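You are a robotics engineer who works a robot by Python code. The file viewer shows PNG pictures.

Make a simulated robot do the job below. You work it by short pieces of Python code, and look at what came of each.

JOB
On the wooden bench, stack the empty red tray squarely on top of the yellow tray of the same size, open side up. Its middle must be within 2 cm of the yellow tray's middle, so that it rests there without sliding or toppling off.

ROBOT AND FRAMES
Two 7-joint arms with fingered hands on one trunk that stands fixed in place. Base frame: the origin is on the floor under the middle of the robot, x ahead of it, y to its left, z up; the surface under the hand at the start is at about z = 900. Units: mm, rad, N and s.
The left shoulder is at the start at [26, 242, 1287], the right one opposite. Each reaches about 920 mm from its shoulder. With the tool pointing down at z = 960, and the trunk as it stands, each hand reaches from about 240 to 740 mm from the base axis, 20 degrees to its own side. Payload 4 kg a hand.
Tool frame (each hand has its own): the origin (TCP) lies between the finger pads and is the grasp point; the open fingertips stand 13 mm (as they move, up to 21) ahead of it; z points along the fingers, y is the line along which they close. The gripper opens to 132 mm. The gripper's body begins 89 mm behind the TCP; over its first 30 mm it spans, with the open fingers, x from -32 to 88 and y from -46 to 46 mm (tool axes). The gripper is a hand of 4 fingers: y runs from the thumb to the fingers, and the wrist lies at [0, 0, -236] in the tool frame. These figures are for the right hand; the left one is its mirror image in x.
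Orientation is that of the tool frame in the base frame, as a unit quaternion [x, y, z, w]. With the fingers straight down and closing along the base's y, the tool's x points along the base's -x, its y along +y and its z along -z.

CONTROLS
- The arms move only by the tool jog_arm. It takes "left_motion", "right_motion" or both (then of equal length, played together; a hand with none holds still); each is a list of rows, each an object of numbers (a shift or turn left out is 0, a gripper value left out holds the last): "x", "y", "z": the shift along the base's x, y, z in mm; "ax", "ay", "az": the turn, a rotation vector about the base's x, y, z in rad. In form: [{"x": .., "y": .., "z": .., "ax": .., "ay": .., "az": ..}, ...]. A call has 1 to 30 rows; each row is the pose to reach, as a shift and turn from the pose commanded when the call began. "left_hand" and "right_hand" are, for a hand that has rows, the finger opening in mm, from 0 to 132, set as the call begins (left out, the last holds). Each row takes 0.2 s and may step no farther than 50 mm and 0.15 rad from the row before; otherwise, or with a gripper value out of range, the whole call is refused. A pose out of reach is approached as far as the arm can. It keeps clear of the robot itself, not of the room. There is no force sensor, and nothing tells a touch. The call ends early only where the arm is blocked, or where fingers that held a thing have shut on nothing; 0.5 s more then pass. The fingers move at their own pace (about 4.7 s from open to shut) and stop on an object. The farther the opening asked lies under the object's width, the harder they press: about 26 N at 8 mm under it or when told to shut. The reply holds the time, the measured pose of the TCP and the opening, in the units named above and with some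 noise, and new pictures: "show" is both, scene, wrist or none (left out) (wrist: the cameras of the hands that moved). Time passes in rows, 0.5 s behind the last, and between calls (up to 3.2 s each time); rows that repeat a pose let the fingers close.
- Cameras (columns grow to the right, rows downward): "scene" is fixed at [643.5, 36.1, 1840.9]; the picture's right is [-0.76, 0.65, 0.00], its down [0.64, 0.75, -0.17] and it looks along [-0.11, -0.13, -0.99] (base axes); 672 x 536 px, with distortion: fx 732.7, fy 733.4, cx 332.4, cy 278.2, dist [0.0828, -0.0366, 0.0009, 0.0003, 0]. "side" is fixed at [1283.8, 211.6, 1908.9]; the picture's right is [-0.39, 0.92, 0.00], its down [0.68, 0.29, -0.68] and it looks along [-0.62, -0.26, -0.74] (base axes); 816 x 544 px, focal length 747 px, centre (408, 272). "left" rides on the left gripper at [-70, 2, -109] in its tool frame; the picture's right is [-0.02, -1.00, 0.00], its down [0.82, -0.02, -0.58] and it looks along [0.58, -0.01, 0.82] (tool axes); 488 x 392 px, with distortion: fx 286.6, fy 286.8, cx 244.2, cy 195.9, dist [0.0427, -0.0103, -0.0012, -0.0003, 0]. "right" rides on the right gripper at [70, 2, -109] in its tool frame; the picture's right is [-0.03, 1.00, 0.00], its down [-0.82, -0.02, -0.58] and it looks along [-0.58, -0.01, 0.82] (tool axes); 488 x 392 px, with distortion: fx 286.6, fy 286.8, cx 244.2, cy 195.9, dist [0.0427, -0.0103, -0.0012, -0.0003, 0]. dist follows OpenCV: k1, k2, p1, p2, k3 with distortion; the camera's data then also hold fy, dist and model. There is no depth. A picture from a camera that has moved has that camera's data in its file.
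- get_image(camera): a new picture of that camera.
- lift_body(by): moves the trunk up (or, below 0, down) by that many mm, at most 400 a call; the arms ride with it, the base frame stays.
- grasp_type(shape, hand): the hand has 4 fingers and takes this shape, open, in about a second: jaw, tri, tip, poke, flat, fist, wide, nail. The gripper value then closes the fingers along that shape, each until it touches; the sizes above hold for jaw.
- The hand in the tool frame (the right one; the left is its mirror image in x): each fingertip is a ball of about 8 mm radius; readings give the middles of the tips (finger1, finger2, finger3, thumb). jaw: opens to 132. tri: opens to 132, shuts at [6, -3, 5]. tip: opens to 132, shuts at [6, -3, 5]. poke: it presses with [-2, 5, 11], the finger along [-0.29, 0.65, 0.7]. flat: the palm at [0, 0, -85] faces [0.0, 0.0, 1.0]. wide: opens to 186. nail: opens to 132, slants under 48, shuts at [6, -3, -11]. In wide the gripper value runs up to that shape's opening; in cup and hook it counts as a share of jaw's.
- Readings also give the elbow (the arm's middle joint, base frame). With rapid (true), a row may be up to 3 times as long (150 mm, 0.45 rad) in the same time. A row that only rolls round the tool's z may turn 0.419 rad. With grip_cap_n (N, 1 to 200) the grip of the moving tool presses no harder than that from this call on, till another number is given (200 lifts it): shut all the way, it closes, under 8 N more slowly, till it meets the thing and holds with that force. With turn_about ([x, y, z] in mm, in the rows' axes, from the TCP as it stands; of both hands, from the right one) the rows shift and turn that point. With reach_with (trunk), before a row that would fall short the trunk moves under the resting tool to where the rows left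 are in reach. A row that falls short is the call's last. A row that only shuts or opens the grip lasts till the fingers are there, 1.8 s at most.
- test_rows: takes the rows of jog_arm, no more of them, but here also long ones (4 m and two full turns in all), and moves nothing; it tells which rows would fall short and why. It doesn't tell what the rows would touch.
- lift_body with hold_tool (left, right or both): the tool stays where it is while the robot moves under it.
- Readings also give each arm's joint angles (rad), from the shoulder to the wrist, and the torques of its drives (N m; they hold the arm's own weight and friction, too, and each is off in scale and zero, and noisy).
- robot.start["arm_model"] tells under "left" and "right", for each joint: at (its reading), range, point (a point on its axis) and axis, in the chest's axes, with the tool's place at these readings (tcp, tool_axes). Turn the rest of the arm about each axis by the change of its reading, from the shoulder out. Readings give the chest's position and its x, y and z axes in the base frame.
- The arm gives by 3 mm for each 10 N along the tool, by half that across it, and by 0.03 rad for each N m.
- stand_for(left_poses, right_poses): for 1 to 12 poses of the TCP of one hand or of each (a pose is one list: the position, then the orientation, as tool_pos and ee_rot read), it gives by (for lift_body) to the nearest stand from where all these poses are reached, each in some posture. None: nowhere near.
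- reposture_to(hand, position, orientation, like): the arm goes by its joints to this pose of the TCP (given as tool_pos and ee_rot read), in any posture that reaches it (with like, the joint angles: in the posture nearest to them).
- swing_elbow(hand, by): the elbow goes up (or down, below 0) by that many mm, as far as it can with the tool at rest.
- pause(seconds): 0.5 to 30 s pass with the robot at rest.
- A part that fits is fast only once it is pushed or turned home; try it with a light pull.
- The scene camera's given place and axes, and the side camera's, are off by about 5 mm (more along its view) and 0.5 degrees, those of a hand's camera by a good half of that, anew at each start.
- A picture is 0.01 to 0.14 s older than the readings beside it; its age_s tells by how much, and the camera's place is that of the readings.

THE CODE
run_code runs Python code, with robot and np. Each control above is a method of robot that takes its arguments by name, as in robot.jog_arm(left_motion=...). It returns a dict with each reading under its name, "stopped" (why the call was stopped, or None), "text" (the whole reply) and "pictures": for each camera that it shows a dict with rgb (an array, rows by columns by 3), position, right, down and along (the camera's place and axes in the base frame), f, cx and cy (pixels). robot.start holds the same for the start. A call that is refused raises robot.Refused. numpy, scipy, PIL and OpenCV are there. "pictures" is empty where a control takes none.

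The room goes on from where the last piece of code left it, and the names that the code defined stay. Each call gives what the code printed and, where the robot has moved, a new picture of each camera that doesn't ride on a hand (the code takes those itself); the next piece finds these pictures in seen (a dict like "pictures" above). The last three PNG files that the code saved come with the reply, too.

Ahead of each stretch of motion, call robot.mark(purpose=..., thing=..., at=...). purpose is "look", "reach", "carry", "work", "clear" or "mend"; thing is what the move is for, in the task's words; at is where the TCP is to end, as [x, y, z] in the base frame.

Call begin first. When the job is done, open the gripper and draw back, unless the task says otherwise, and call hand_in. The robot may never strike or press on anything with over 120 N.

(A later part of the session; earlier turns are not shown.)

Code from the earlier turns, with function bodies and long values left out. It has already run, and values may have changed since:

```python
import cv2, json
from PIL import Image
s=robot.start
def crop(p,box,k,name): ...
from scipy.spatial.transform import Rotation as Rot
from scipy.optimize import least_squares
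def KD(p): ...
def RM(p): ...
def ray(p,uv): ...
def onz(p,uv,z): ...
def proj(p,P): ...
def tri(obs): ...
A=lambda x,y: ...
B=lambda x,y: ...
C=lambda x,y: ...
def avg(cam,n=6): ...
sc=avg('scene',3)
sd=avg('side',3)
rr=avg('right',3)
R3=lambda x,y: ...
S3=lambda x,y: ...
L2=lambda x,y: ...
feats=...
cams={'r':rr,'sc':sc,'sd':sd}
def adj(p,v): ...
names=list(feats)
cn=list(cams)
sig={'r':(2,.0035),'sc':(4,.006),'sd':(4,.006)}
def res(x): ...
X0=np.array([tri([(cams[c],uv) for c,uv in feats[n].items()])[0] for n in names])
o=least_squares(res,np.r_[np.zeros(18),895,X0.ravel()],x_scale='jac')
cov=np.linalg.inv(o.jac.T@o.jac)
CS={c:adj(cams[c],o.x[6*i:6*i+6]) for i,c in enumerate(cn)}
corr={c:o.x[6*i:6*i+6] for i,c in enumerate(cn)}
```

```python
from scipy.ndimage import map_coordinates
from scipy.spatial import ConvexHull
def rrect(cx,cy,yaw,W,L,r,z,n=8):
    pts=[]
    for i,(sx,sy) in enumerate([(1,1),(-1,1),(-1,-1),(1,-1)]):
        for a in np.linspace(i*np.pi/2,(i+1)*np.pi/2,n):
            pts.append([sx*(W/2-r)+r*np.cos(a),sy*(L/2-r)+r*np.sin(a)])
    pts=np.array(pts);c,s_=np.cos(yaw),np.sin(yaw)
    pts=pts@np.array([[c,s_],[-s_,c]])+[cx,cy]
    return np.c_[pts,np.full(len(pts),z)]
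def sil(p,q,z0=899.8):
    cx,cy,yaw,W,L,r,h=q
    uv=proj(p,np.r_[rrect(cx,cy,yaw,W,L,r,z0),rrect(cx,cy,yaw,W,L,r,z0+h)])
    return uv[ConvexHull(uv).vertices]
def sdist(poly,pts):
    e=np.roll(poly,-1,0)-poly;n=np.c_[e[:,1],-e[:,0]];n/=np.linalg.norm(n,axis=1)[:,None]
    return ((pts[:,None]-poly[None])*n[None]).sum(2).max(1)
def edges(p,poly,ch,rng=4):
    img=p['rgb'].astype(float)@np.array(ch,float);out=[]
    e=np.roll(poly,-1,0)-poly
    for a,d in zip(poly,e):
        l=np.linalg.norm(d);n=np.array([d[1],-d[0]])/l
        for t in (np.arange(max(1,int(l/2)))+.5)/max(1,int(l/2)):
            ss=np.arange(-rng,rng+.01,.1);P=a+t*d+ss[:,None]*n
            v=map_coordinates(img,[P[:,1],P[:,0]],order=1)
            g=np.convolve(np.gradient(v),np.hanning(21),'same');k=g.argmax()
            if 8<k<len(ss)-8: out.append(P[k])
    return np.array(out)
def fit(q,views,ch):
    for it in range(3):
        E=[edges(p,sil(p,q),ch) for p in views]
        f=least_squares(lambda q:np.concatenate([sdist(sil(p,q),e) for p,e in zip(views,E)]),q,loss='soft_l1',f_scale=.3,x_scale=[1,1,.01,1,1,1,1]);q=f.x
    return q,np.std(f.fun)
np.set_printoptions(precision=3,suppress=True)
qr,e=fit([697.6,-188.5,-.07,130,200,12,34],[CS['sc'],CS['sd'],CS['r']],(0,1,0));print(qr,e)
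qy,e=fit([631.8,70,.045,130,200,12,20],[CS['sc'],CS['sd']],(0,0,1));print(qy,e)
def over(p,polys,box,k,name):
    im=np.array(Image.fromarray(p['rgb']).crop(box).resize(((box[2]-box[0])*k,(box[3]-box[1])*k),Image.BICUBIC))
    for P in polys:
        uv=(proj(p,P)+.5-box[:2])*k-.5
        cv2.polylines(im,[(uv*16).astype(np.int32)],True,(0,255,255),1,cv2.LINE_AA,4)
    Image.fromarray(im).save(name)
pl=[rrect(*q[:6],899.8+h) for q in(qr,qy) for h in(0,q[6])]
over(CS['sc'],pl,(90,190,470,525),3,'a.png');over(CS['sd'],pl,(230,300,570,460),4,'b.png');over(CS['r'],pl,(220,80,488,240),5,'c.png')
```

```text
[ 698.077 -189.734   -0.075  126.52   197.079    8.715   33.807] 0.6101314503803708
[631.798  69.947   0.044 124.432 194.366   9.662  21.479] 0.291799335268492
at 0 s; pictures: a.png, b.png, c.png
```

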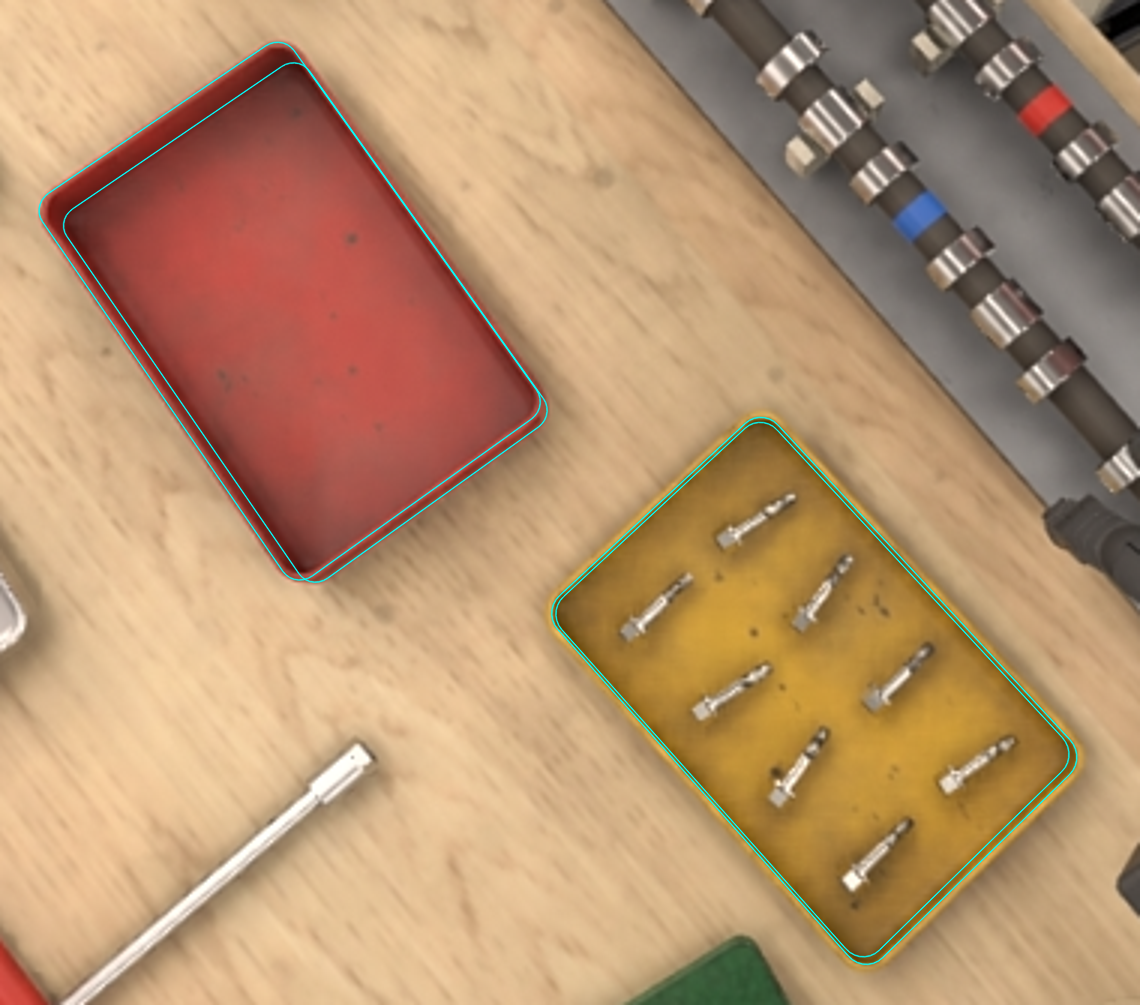

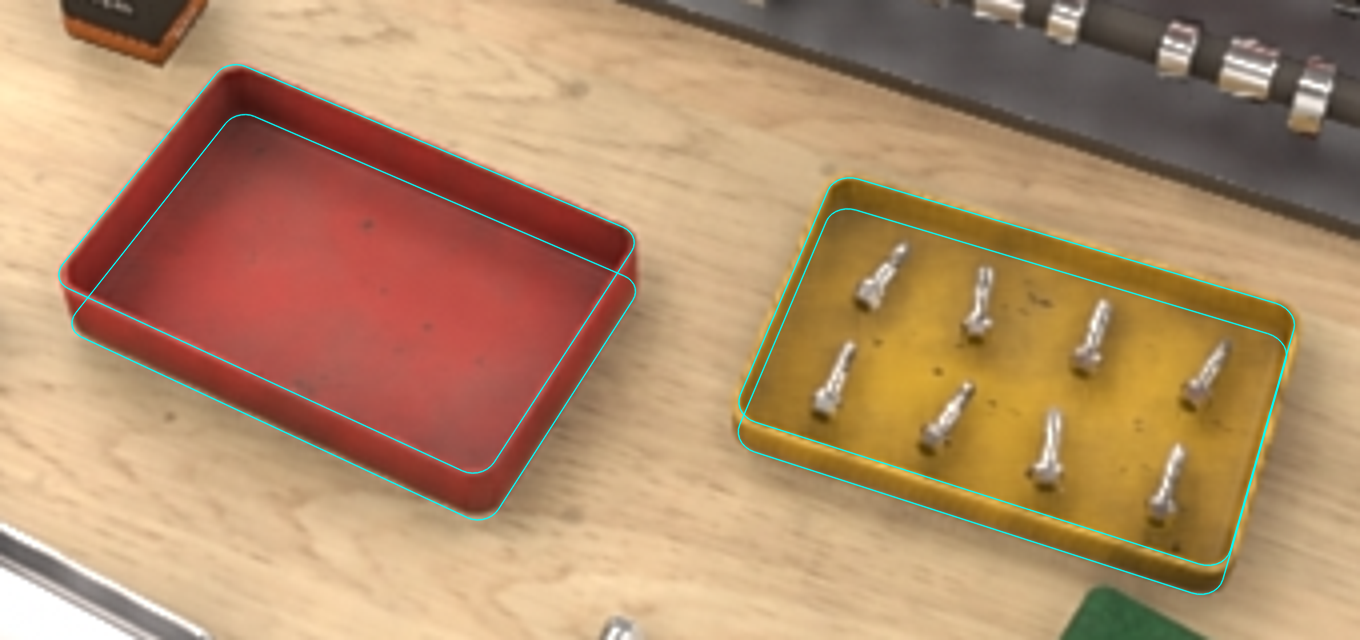

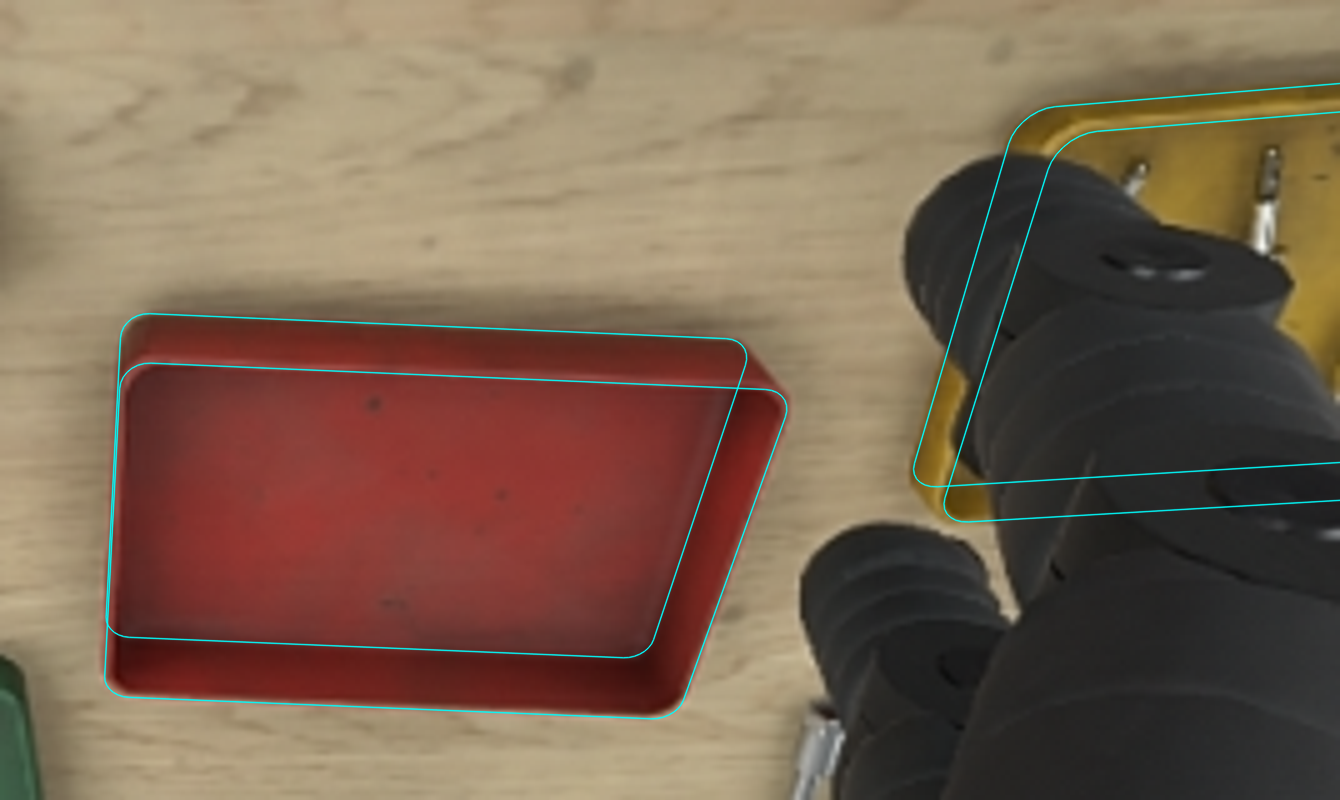

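```python
def sil(p,q,z0=899.8):
    cx,cy,yaw,W,L,r,h,t=q
    uv=proj(p,np.r_[rrect(cx,cy,yaw,W-2*t,L-2*t,r,z0),rrect(cx,cy,yaw,W,L,r,z0+h)])
    return uv[ConvexHull(uv).vertices]
def fit(q,views,ch):
    for it in range(3):
        E=[edges(p,sil(p,q),ch) for p in views]
        f=least_squares(lambda q:np.concatenate([sdist(sil(p,q),e) for p,e in zip(views,E)]),q,loss='soft_l1',f_scale=.3,x_scale=[1,1,.01,1,1,1,1,1]);q=f.x
    return q,np.std(f.fun)
qr2,e=fit(np.r_[qr,0],[CS['sc'],CS['sd'],CS['r']],(-.85,1,0));print(qr2,e)
qy2,e=fit(np.r_[qy,0],[CS['sc'],CS['sd']],(-.65,0,1));print(qy2,e)
def Rdown(yaw): return Rot.from_rotvec([0,0,yaw])*Rot.from_quat([0,1,0,0])
p0=np.array(s['right_tool_pos'])
for sg in(1,-1):
    y1=sg*np.pi/2-.075;y2=sg*np.pi/2+.044
    W=[(698,-190,990,y1),(698,-190,920,y1),(698,-190,970,y1),(632,70,970,y2),(632,70,940,y2),(632,70,1040,y2)]
    rows=[dict(x=w[0]-p0[0],y=w[1]-p0[1],z=w[2]-p0[2],az=w[3]) for w in W]
    print(sg,robot.test_rows(right_motion=rows)['text'])
    print(robot.stand_for(right_poses=[list(w[:3])+list(Rdown(w[3]).as_quat()) for w in W])['text'])
```

```text
[ 697.532 -189.321   -0.076  130.143  200.462   11.624   31.001    2.36 ] 0.24102642760877538
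[631.621  70.166   0.044 131.344 201.629  12.981  17.379   3.538] 0.3578727584939777
1 right hand would fall short: row 5, 6 (row 5: the arm would meet the robot's body; short by 21.0 mm and 0.0 rad; another posture of the arm reaches the last pose; with reach_with the robot looks for a place from which the rows are in reach)
right fingertips at the last pose, as now bent (base frame): [[558.0, 48.0, 1037.0], [556.0, 84.0, 1037.0], [704.0, 91.0, 1037.0], [705.0, 55.0, 1037.0]]
by: None
-1 right hand would fall short: row 1, 2, 3, 4, 5, 6 (row 1: joint 3, 7 at its end (1 is at the shoulder); short by 111.0 mm and 0.611 rad; another posture of the arm reaches the last pose; with reach_with the robot looks for a place from which the rows are in reach)
right fingertips at the last pose, as now bent (base frame): [[704.0, 91.0, 1037.0], [705.0, 55.0, 1037.0], [558.0, 48.0, 1037.0], [556.0, 84.0, 1037.0]]
by: None
at 0 s; pictures: scene, side
```

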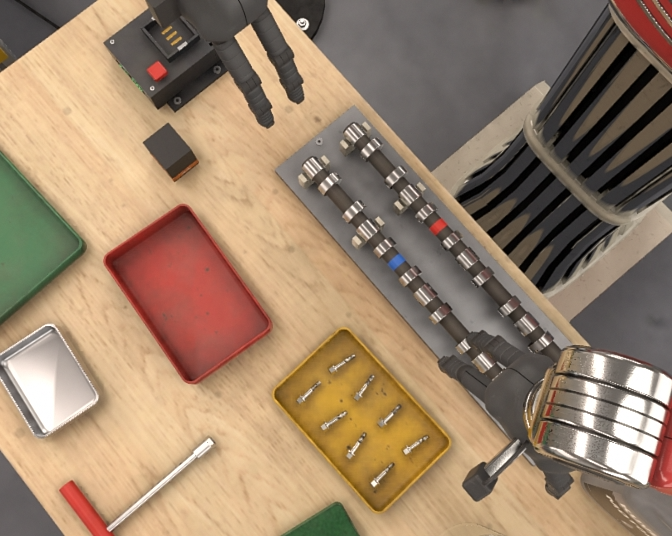

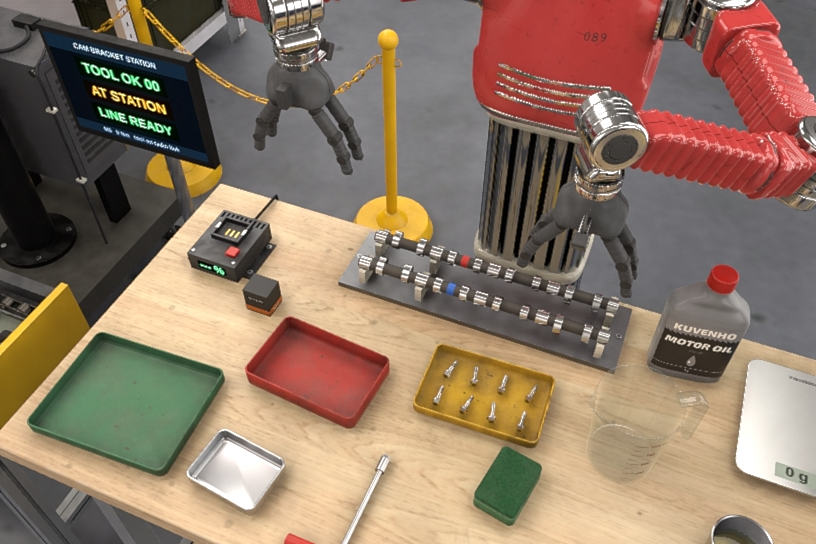

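```python
crop(sd,(230,40,390,190),6,'a.png')
crop(sd,(500,150,816,500),3,'b.png')
for uv in[(652,368),(718,382)]: print('bottle base',onz(CS['sd'],uv,900))
for z in(1040,1060,1080,1100,1120):print('cap',onz(CS['sd'],(724,274),z))
print('jug base',onz(CS['sd'],(622,452),900))
for z in(1020,1040,1060):print('jug top',onz(CS['sd'],(642,398),z))
y1=np.pi/2-.076;y2=np.pi/2+.044
W=[(698,-190,990,y1),(698,-190,920,y1),(698,-190,970,y1),(632,70,970,y2),(632,70,940,y2),(632,70,1040,y2),(580,-120,1100,y2)]
rows=[dict(x=w[0]-p0[0],y=w[1]-p0[1],z=w[2]-p0[2],az=w[3]) for w in W]
print(robot.test_rows(right_motion=rows,left_motion=[dict(x=-20,y=140,z=60)]*len(rows))['text'])
```

```text
bottle base [469.773 305.928 900.   ]
bottle base [455.53  409.292 900.   ]
cap [ 357.036  363.675 1040.   ]
cap [ 378.323  360.134 1060.   ]
cap [ 399.611  356.593 1080.   ]
cap [ 420.898  353.052 1100.   ]
cap [ 442.185  349.511 1120.   ]
jug base [641.479 292.903 900.   ]
jug top [ 623.097  291.088 1020.   ]
jug top [ 637.918  289.26  1040.   ]
jug top [ 652.738  287.432 1060.   ]
right hand would fall short: row 5, 6 (row 5: the arm would meet the robot's body; short by 21.0 mm and 0.0 rad; another posture of the arm reaches the last pose; with reach_with the robot looks for a place from which the rows are in reach)
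left fingertips at the last pose, as now bent (base frame): [[519.0, 367.0, 1189.0], [483.0, 367.0, 1189.0], [483.0, 219.0, 1189.0], [519.0, 219.0, 1189.0]]
right fingertips at the last pose, as now bent (base frame): [[506.0, -142.0, 1097.0], [504.0, -106.0, 1097.0], [652.0, -99.0, 1097.0], [653.0, -135.0, 1097.0]]
at 0 s; pictures: scene, side, a.png, b.png
```

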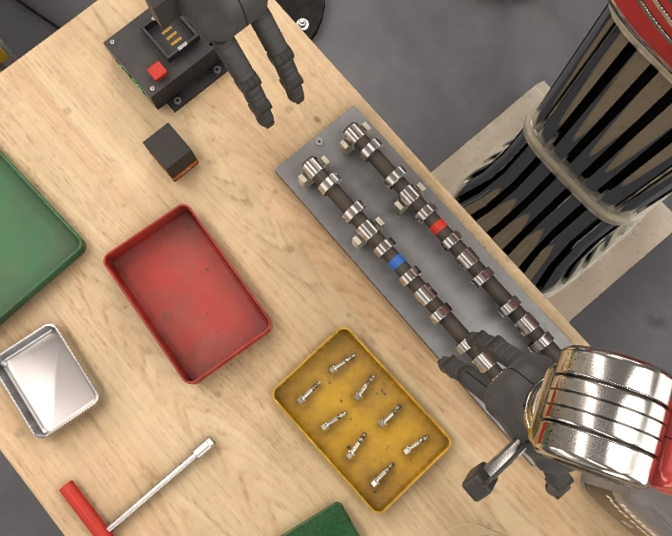

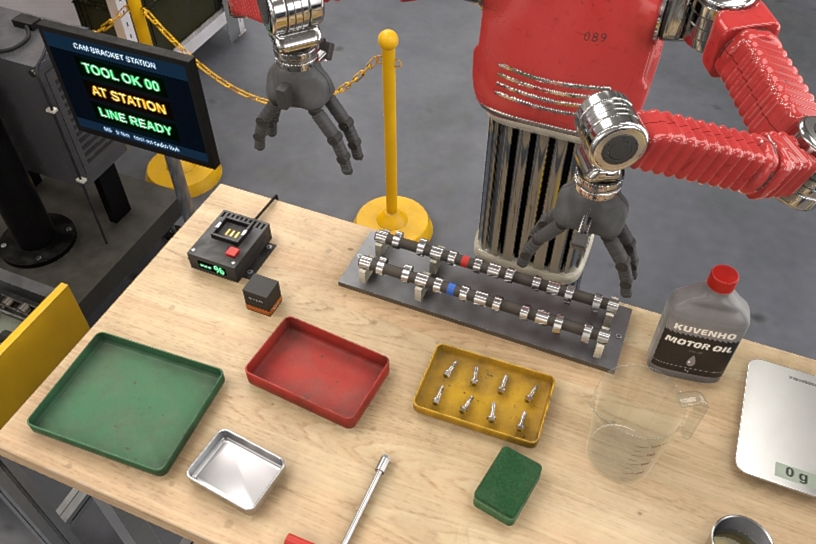

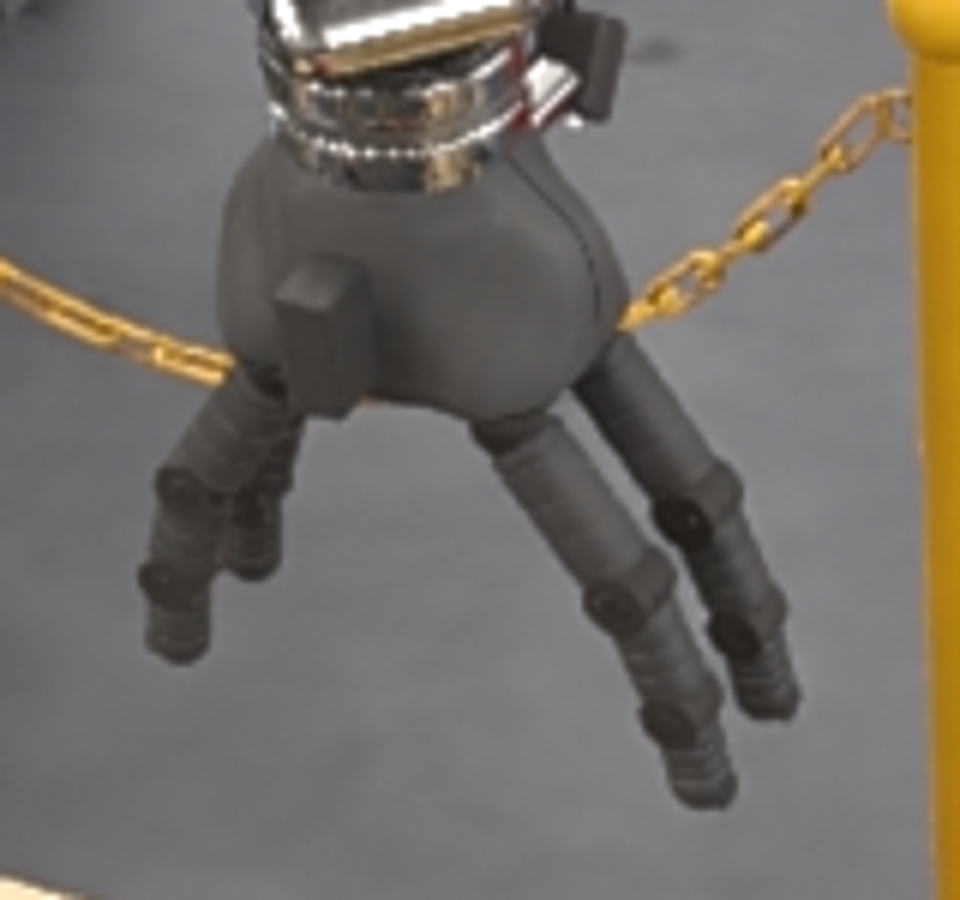

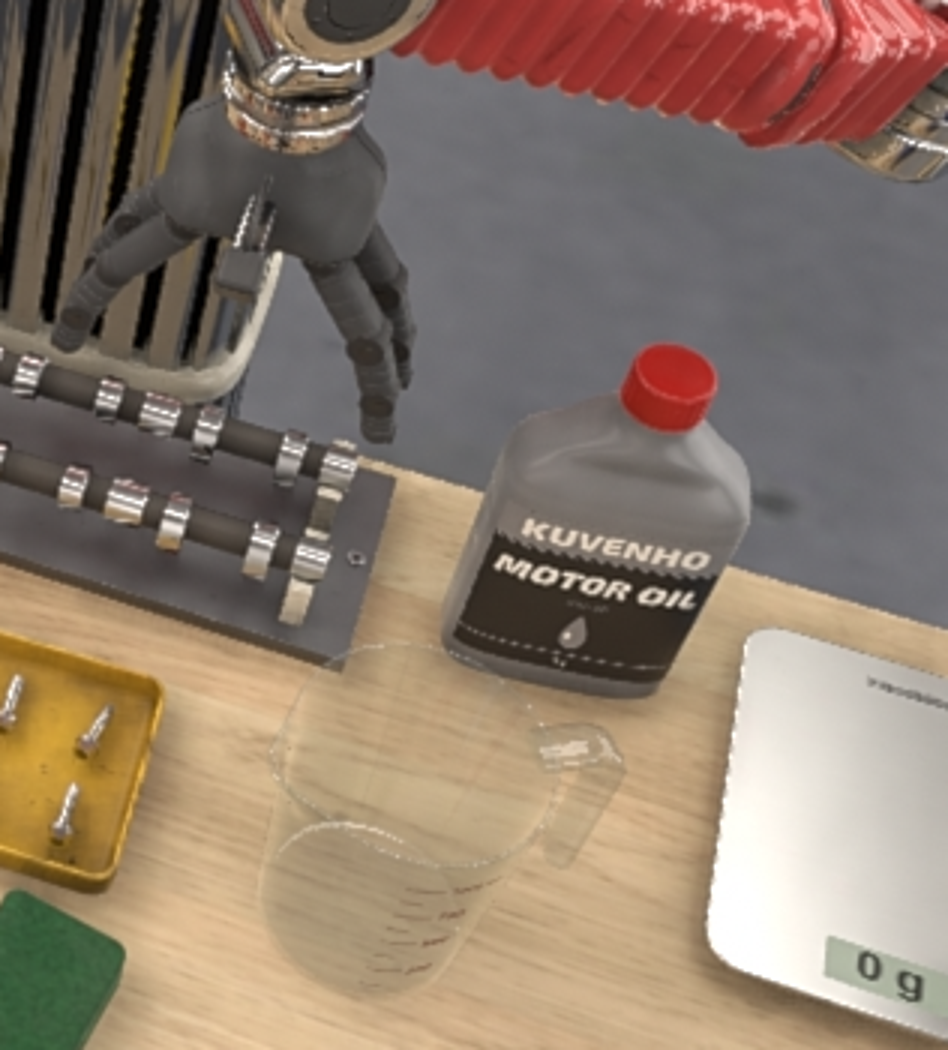

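```python
l0=np.array(s['left_tool_pos'])
Wm=[(w[0],-w[1],w[2],-w[3]) for w in W]
print(robot.test_rows(left_motion=[dict(x=w[0]-l0[0],y=w[1]-l0[1],z=w[2]-l0[2],az=w[3]) for w in Wm])['text'])
for tx,ty in[(660,70),(632,40),(680,100)]:
    W2=W[:3]+[(tx,ty,970,y2),(tx,ty,930,y2),(tx,ty,1000,y2)]
    print(tx,ty,robot.test_rows(right_motion=[dict(x=w[0]-p0[0],y=w[1]-p0[1],z=w[2]-p0[2],az=w[3]) for w in W2])['text'])
```

```text
left hand would fall short: row 2, 4, 5, 6 (row 2: the arm is stretched; short by 12.0 mm and 0.0 rad; another posture of the arm reaches the last pose; with reach_with the robot looks for a place from which the rows are in reach)
left fingertips at the last pose, as now bent (base frame): [[653.0, 99.0, 1098.0], [654.0, 135.0, 1098.0], [506.0, 141.0, 1098.0], [505.0, 105.0, 1098.0]]
660 70 right hand would fall short: row 4, 5, 6 (row 4: the arm is stretched; short by 96.0 mm and 0.035 rad; no clear posture reaches the last pose from here; it does with the tool turned by [0.384, -0.349, 0.0] rad about the base axes; with reach_with the robot looks for a place from which the rows are in reach)
right fingertips at the last pose, as now bent (base frame): [[586.0, 48.0, 997.0], [584.0, 84.0, 997.0], [732.0, 91.0, 997.0], [733.0, 55.0, 997.0]]
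632 40 every row is in reach
right fingertips at the last pose, as now bent (base frame): [[558.0, 18.0, 997.0], [556.0, 54.0, 997.0], [704.0, 61.0, 997.0], [705.0, 25.0, 997.0]]
680 100 right hand would fall short: row 4, 5, 6 (row 4: the arm is stretched; short by 206.0 mm and 0.087 rad; no clear posture reaches the last pose from here; it does with the tool turned by [0.384, -0.349, 0.0] rad about the base axes; with reach_with the robot looks for a place from which the rows are in reach)
right fingertips at the last pose, as now bent (base frame): [[606.0, 78.0, 997.0], [604.0, 114.0, 997.0], [752.0, 121.0, 997.0], [753.0, 85.0, 997.0]]
at 0 s; pictures: scene, side
```

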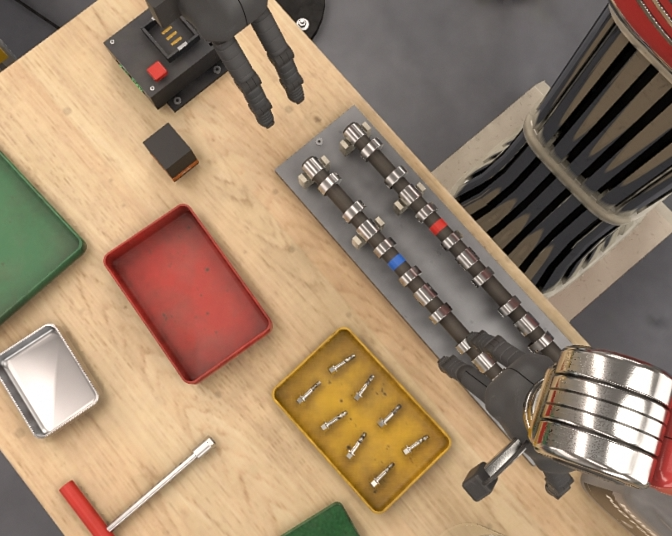

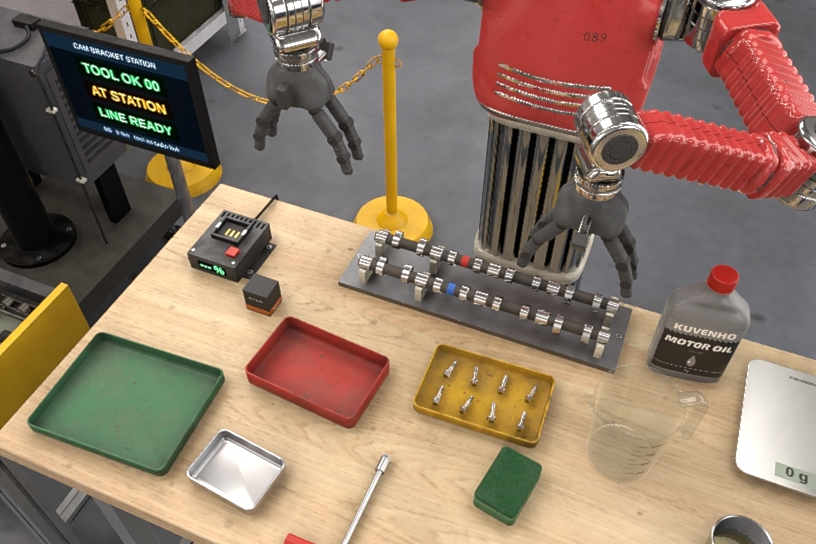

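```python
def sf(ws,lean=(0,0,0)):
    return robot.stand_for(right_poses=[list(w[:3])+list((Rot.from_rotvec(lean)*Rdown(w[3])).as_quat()) for w in ws])['text']
for x in(680,690,698,705,715,730,760,800):print(x,sf([(x,-190,920,y1)]))
for x,y in[(632,20),(632,40),(632,55),(632,70),(650,70)]:print(x,y,sf([(x,y,940,y2)]))
for lean in[(0.15,0,0),(0.3,0,0),(0,-.06,0),(.2,-.06,0)]:print(lean,sf(W[:6],lean))
```

```text
680 by: -300.0
690 by: -300.0
698 by: -300.0
705 by: -300.0
715 by: None
730 by: None
760 by: None
800 by: None
632 20 by: -200.0
632 40 by: -200.0
632 55 by: None
632 70 by: None
650 70 by: None
(0.15, 0, 0) by: None
(0.3, 0, 0) by: None
(0, -0.06, 0) by: None
(0.2, -0.06, 0) by: -200.0
at 0 s; pictures: scene, side
```

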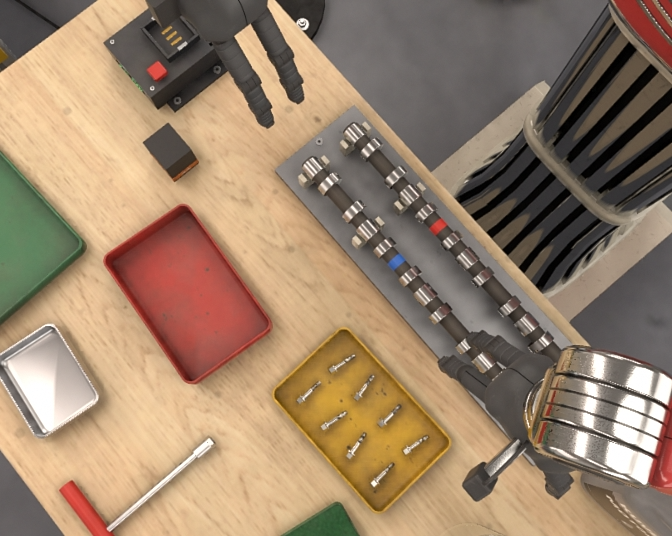

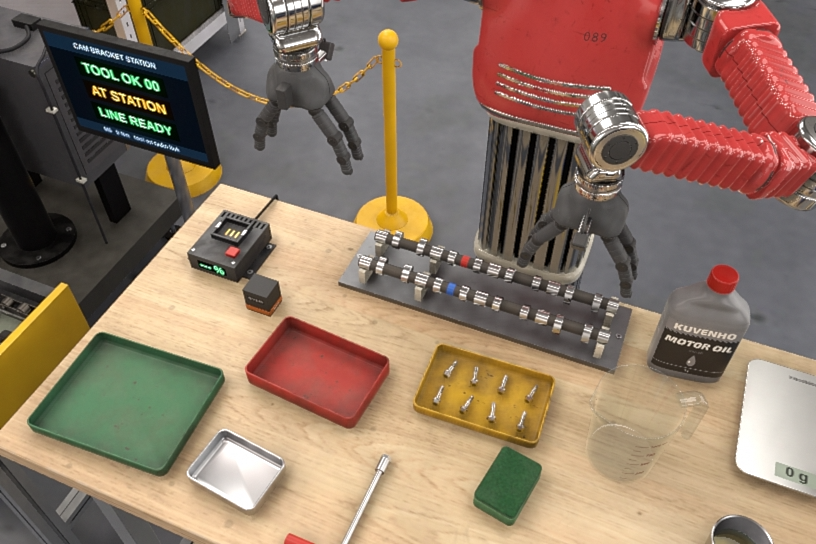

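```python
robot.mark(purpose="reach",thing="red tray",at=[697,-199,922])
r=robot.grasp_type(shape='wide',hand='right')
print(r['right_fingertips'],r['right_width'])
r=robot.lift_body(by=-120,hold_tool='left')
print(r['text'])
```

```text
[[18.8, 100.4, -12.4], [-18.8, 100.9, -12.2], [-17.7, -101.1, -11.6], [18.0, -101.4, -13.6]] 185.1
t: 3.4
left_tool_pos: [521.3, 153.2, 1132.5]
left_ee_rot: [-0.001, 1.0, 0.0, 0.0]
left_width: 131.7
left_shape: jaw
left_fingertips: [[-17.7, 73.7, 5.4], [17.9, 74.5, 4.1], [18.2, -73.6, 4.4], [-17.2, -74.8, 5.4]]
left_joint angles: [1.813, 0.529, -1.213, 1.545, -1.426, 2.011, -0.496]
left_joint torques: [18.43, -1.72, 6.33, 0.86, -0.25, -0.35, -0.1]
left_elbow: [355.3, 392.7, 1228.1]
right_tool_pos: [508.1, -277.9, 1084.8]
right_ee_rot: [0.0, 1.0, 0.0, 0.0]
right_width: 185.1
right_shape: wide
right_fingertips: [[18.8, 100.4, -12.4], [-18.8, 100.9, -12.2], [-17.7, -101.1, -11.6], [18.0, -101.4, -13.6]]
right_joint angles: [1.66, 0.841, -1.134, 1.709, -1.499, 2.009, 2.456]
right_joint torques: [16.76, -1.13, 7.55, 1.85, 0.19, 0.2, 0.1]
right_elbow: [297.7, -486.9, 1181.5]
trunk travel left (down, up): [-393.0, 362.0]
chest position: [20.5, -0.3, 1166.0]
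chest axes: [[0.9968, 0.0003, -0.0799], [-0.0003, 1.0, 0.0], [0.0799, 0.0, 0.9968]]
at 3 s; pictures: scene, side
```

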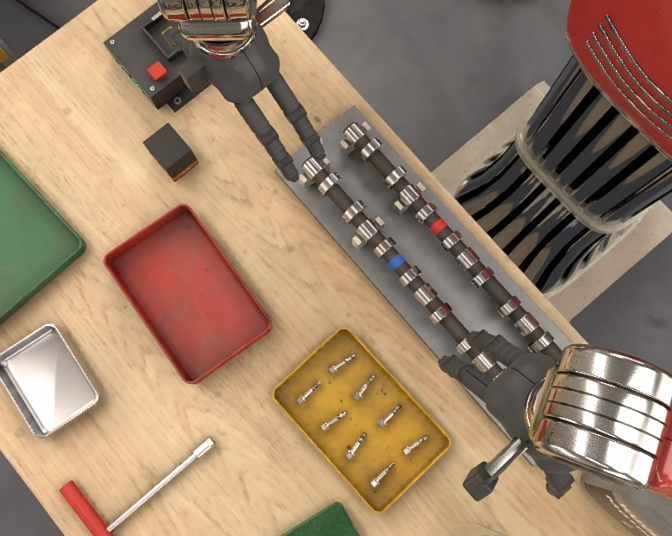

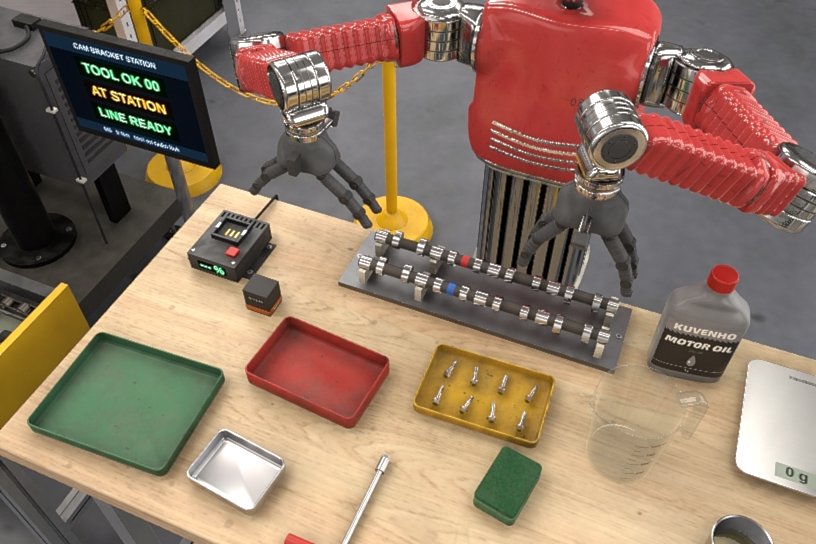

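```python
cmdP=np.array(r['right_tool_pos']);cmdR=Rot.from_quat(r['right_ee_rot'])
def row(P,R):
    d=np.array(P)-cmdP;a=(R*cmdR.inv()).as_rotvec()
    return dict(x=float(d[0]),y=float(d[1]),z=float(d[2]),ax=float(a[0]),ay=float(a[1]),az=float(a[2]))
def G(yaw,lean): return Rot.from_rotvec([0,0,yaw])*Rot.from_rotvec([lean,0,0])*Rdown(np.pi/2)
def at(q,off,z): return np.r_[q[0]-off*np.sin(q[2]),q[1]+off*np.cos(q[2]),z]
for lean,off in[(0,0),(0,-8),(.1,-5),(.15,-8)]:
    Wp=[(at(qr2,off,970),G(qr2[2],lean)),(at(qr2,off,921),G(qr2[2],lean)),(at(qr2,off,975),G(qr2[2],lean)),(at(qy2,off,975),G(qy2[2],lean)),(at(qy2,off,938),G(qy2[2],lean)),(at(qy2,off+8,938)+[5,0,0],G(qy2[2],lean)),(at(qy2,off,1000),G(qy2[2],lean)),([600,-160,1060],G(qy2[2],lean))]
    print(lean,off,robot.test_rows(right_motion=[row(*w) for w in Wp])['text'].split('\n')[0])
```

```text
0 0 every row is in reach
0 -8 every row is in reach
0.1 -5 every row is in reach
0.15 -8 every row is in reach
at 3 s; pictures: scene, side
```

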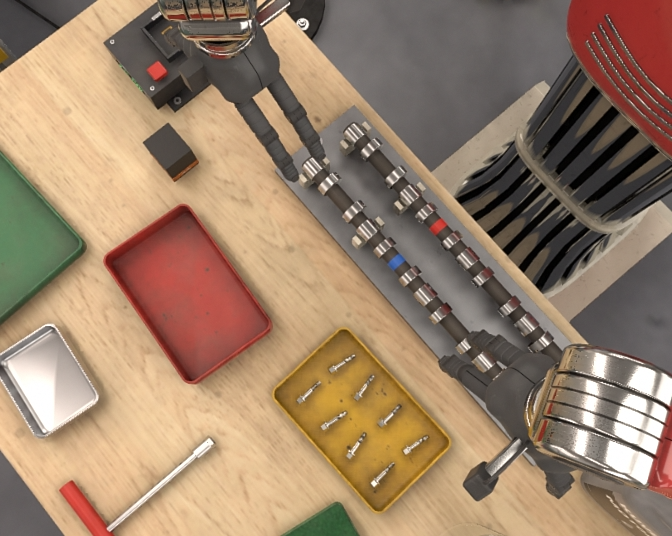

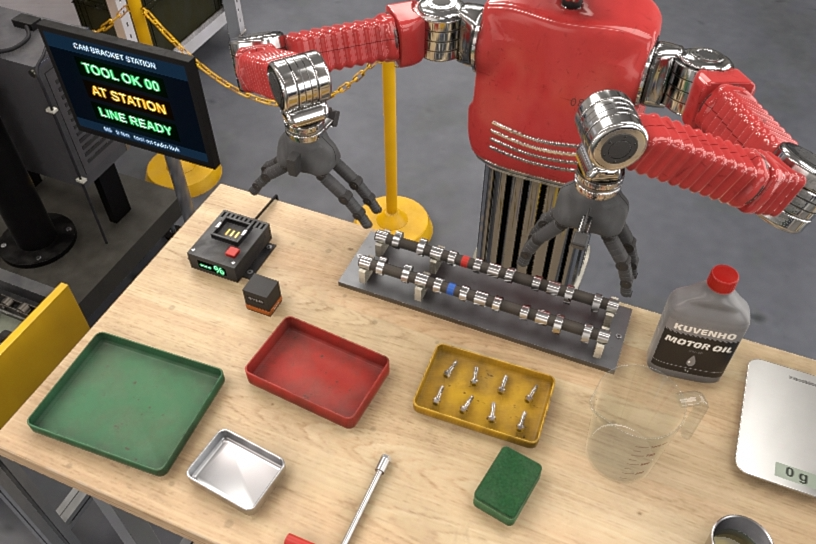

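```python
LEAN,OFF=.12,-4
def ease(n,k=2):
    v=np.ones(n)
    for i in range(min(k,n//2)): v[i]=v[-1-i]=(i+1)/(k+1)
    return np.cumsum(v)/v.sum()
def bez(ps,t):
    ps=np.array(ps,float)
    while len(ps)>1: ps=ps[:-1]*(1-t)+ps[1:]*t
    return ps[0]
def play(poses,**kw):
    global cmdP,cmdR,r
    r=robot.jog_arm(right_motion=[row(*w) for w in poses],**kw)
    cmdP,cmdR=np.array(poses[-1][0],float),poses[-1][1]
    print('stopped',r['stopped'],'t',r['t'],'cmd',cmdP,'pos',r['right_tool_pos'],'rot err',(Rot.from_quat(r['right_ee_rot'])*cmdR.inv()).as_rotvec(),'w',r['right_width'])
    print('tips',r['right_fingertips']);print(tips(r));print(r['right_joint angles'],r['right_joint torques'],r['right_elbow'],r['chest position'])
    return r
def tips(r): return Rot.from_quat(r['right_ee_rot']).apply(r['right_fingertips'])+r['right_tool_pos']
def path(ctrl,R,n,k=2):
    a=(R*cmdR.inv()).as_rotvec()
    return [(bez([cmdP]+list(ctrl),t),Rot.from_rotvec(a*t)*cmdR) for t in ease(n,k)]
P=at(qr2,OFF,960)
r=play(path([P+[-10,-5,75],P],G(qr2[2],LEAN),13),right_hand=156,show='wrist')
Rt0=Rot.from_quat(s['right_ee_rot'])
def hand(r,p=None):
    p=p or r['pictures']['right'];D=Rot.from_quat(r['right_ee_rot'])*Rt0.inv()
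    return adj(p,np.r_[D.apply(corr['r'][:3]),D.apply(corr['r'][3:])])
def outl(q,z0=899.8): return [rrect(q[0],q[1],q[2],q[3]-2*q[7],q[4]-2*q[7],q[5],z0),rrect(*q[:6],z0+q[6])]
h1=hand(r);over(h1,outl(qr2)+outl(qy2),(0,0,488,392),3,'a.png')
```

```text
stopped None t 7.1 cmd [ 697.228 -193.309  960.   ] pos [695.2, -194.3, 958.9] rot err [-0.003 -0.002 -0.002] w 155.1
tips [[18.3, 84.7, -1.9], [-17.6, 85.4, -2.2], [-17.9, -85.6, -2.2], [18.0, -85.3, -2.3]]
[[ 609.324 -206.035  958.429]
 [ 611.393 -170.471  962.937]
 [ 781.895 -183.51   963.398]
 [ 778.824 -219.042  959.284]]
[1.641, 0.332, -1.41, 0.764, -1.59, 1.613, 0.51] [24.26, -1.68, 6.44, 2.38, 0.38, 0.19, 0.1] [383.6, -328.9, 1168.1] [21.0, -0.5, 1166.3]
at 7 s; pictures: scene, side, a.png
```

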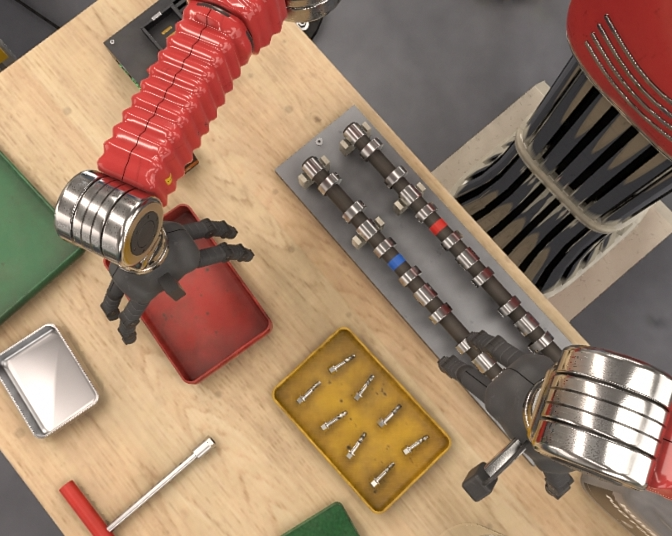

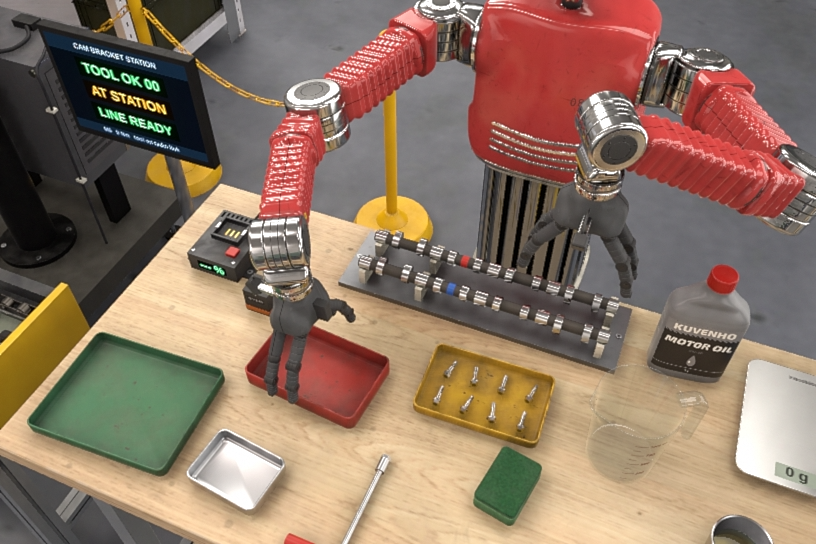

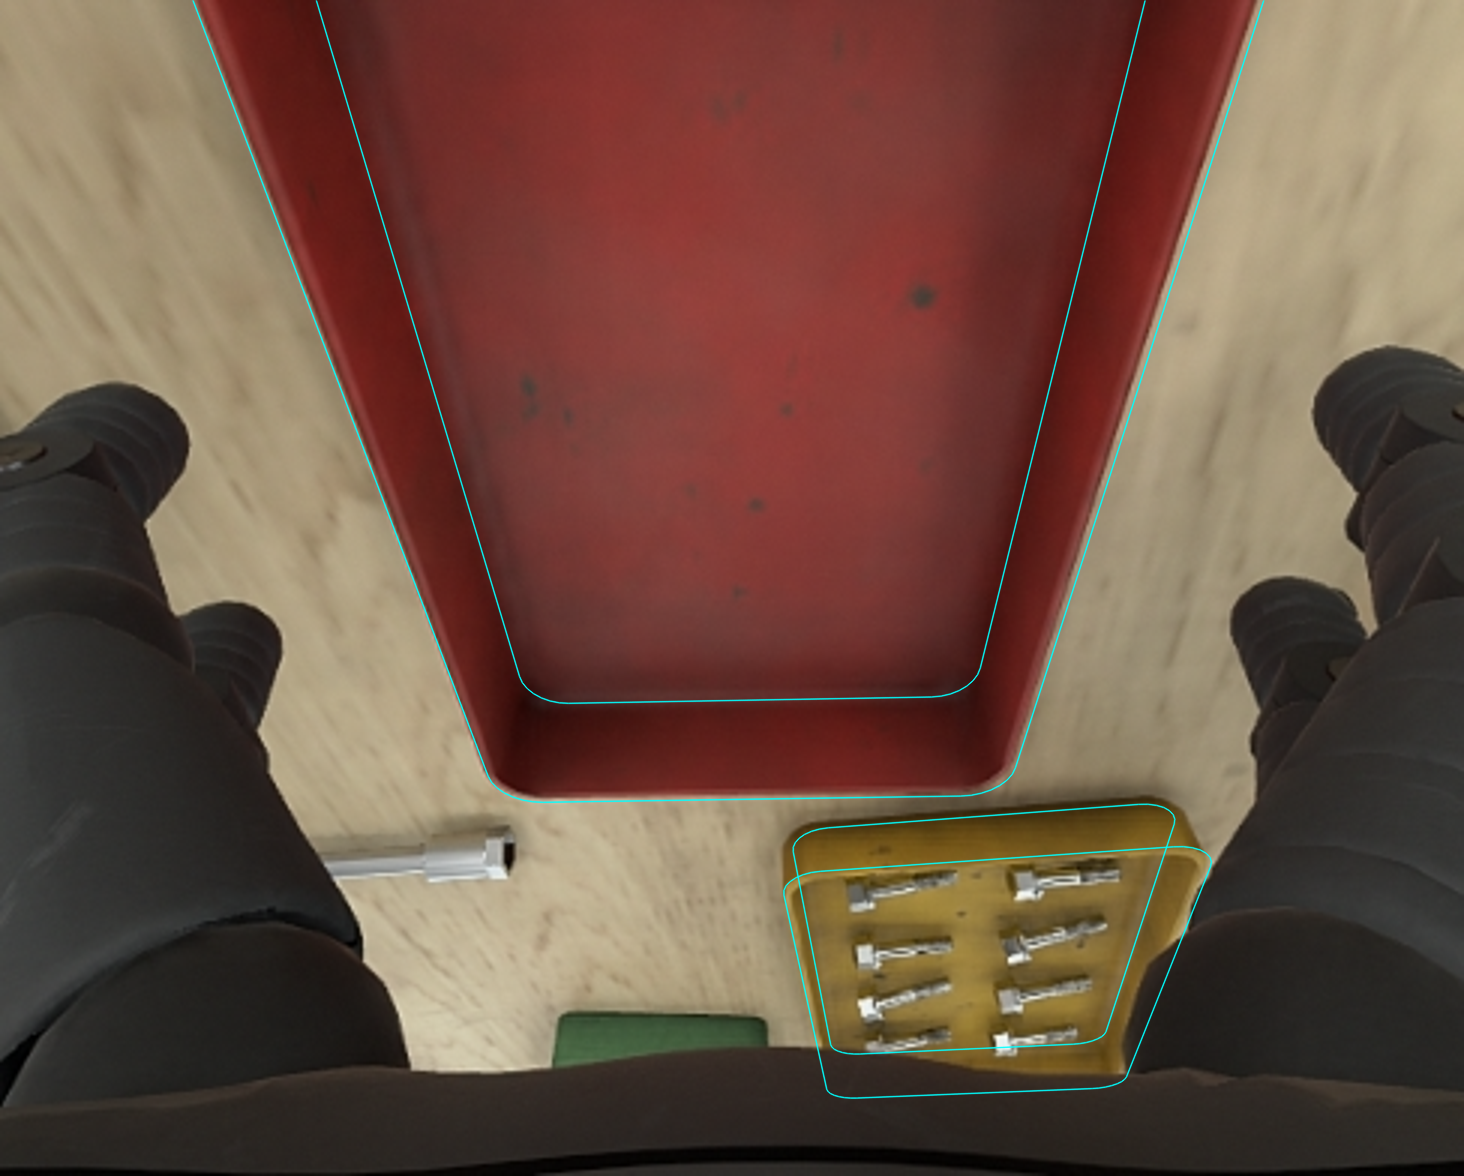

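```python
P=at(qr2,OFF,922.5)+[1,0.5,0]
r=play(path([P],cmdR,3,1))
r=play([(P,cmdR)]*2,right_hand=118,grip_cap_n=16,show='wrist')
h2=hand(r);over(h2,outl(qr2)+outl(qy2),(0,0,488,392),3,'a.png');rg=r
```

```text
stopped None t 8.1 cmd [ 698.228 -192.809  922.5  ] pos [695.8, -195.2, 923.1] rot err [-0.002  0.001 -0.002] w 155.1
tips [[18.3, 84.7, -1.9], [-17.6, 85.4, -2.2], [-17.9, -85.6, -2.2], [18.0, -85.3, -2.3]]
[[ 609.925 -206.949  922.87 ]
 [ 612.001 -171.386  927.376]
 [ 782.505 -184.396  927.355]
 [ 779.429 -219.929  923.246]]
[1.587, 0.339, -1.421, 0.778, -1.604, 1.559, 0.511] [24.22, -2.07, 5.63, 2.41, 0.35, 0.14, 0.08] [386.5, -327.7, 1149.7] [20.9, -0.9, 1166.5]
stopped None t 9.4 cmd [ 698.228 -192.809  922.5  ] pos [695.8, -194.1, 922.2] rot err [-0.004  0.002  0.001] w 126.5
tips [[18.3, 69.5, 4.6], [-18.1, 69.2, 6.1], [-17.7, -71.7, 4.8], [18.7, -72.6, 4.0]]
[[ 625.163 -206.486  915.618]
 [ 628.189 -170.282  918.342]
 [ 768.653 -181.386  919.372]
 [ 766.829 -217.599  915.951]]
[1.588, 0.337, -1.422, 0.775, -1.602, 1.562, 0.51] [24.19, -0.87, 5.89, 2.78, 0.29, 0.06, 0.11] [384.3, -331.2, 1148.1] [20.8, -0.8, 1166.5]
at 9 s; pictures: scene, side, a.png
```

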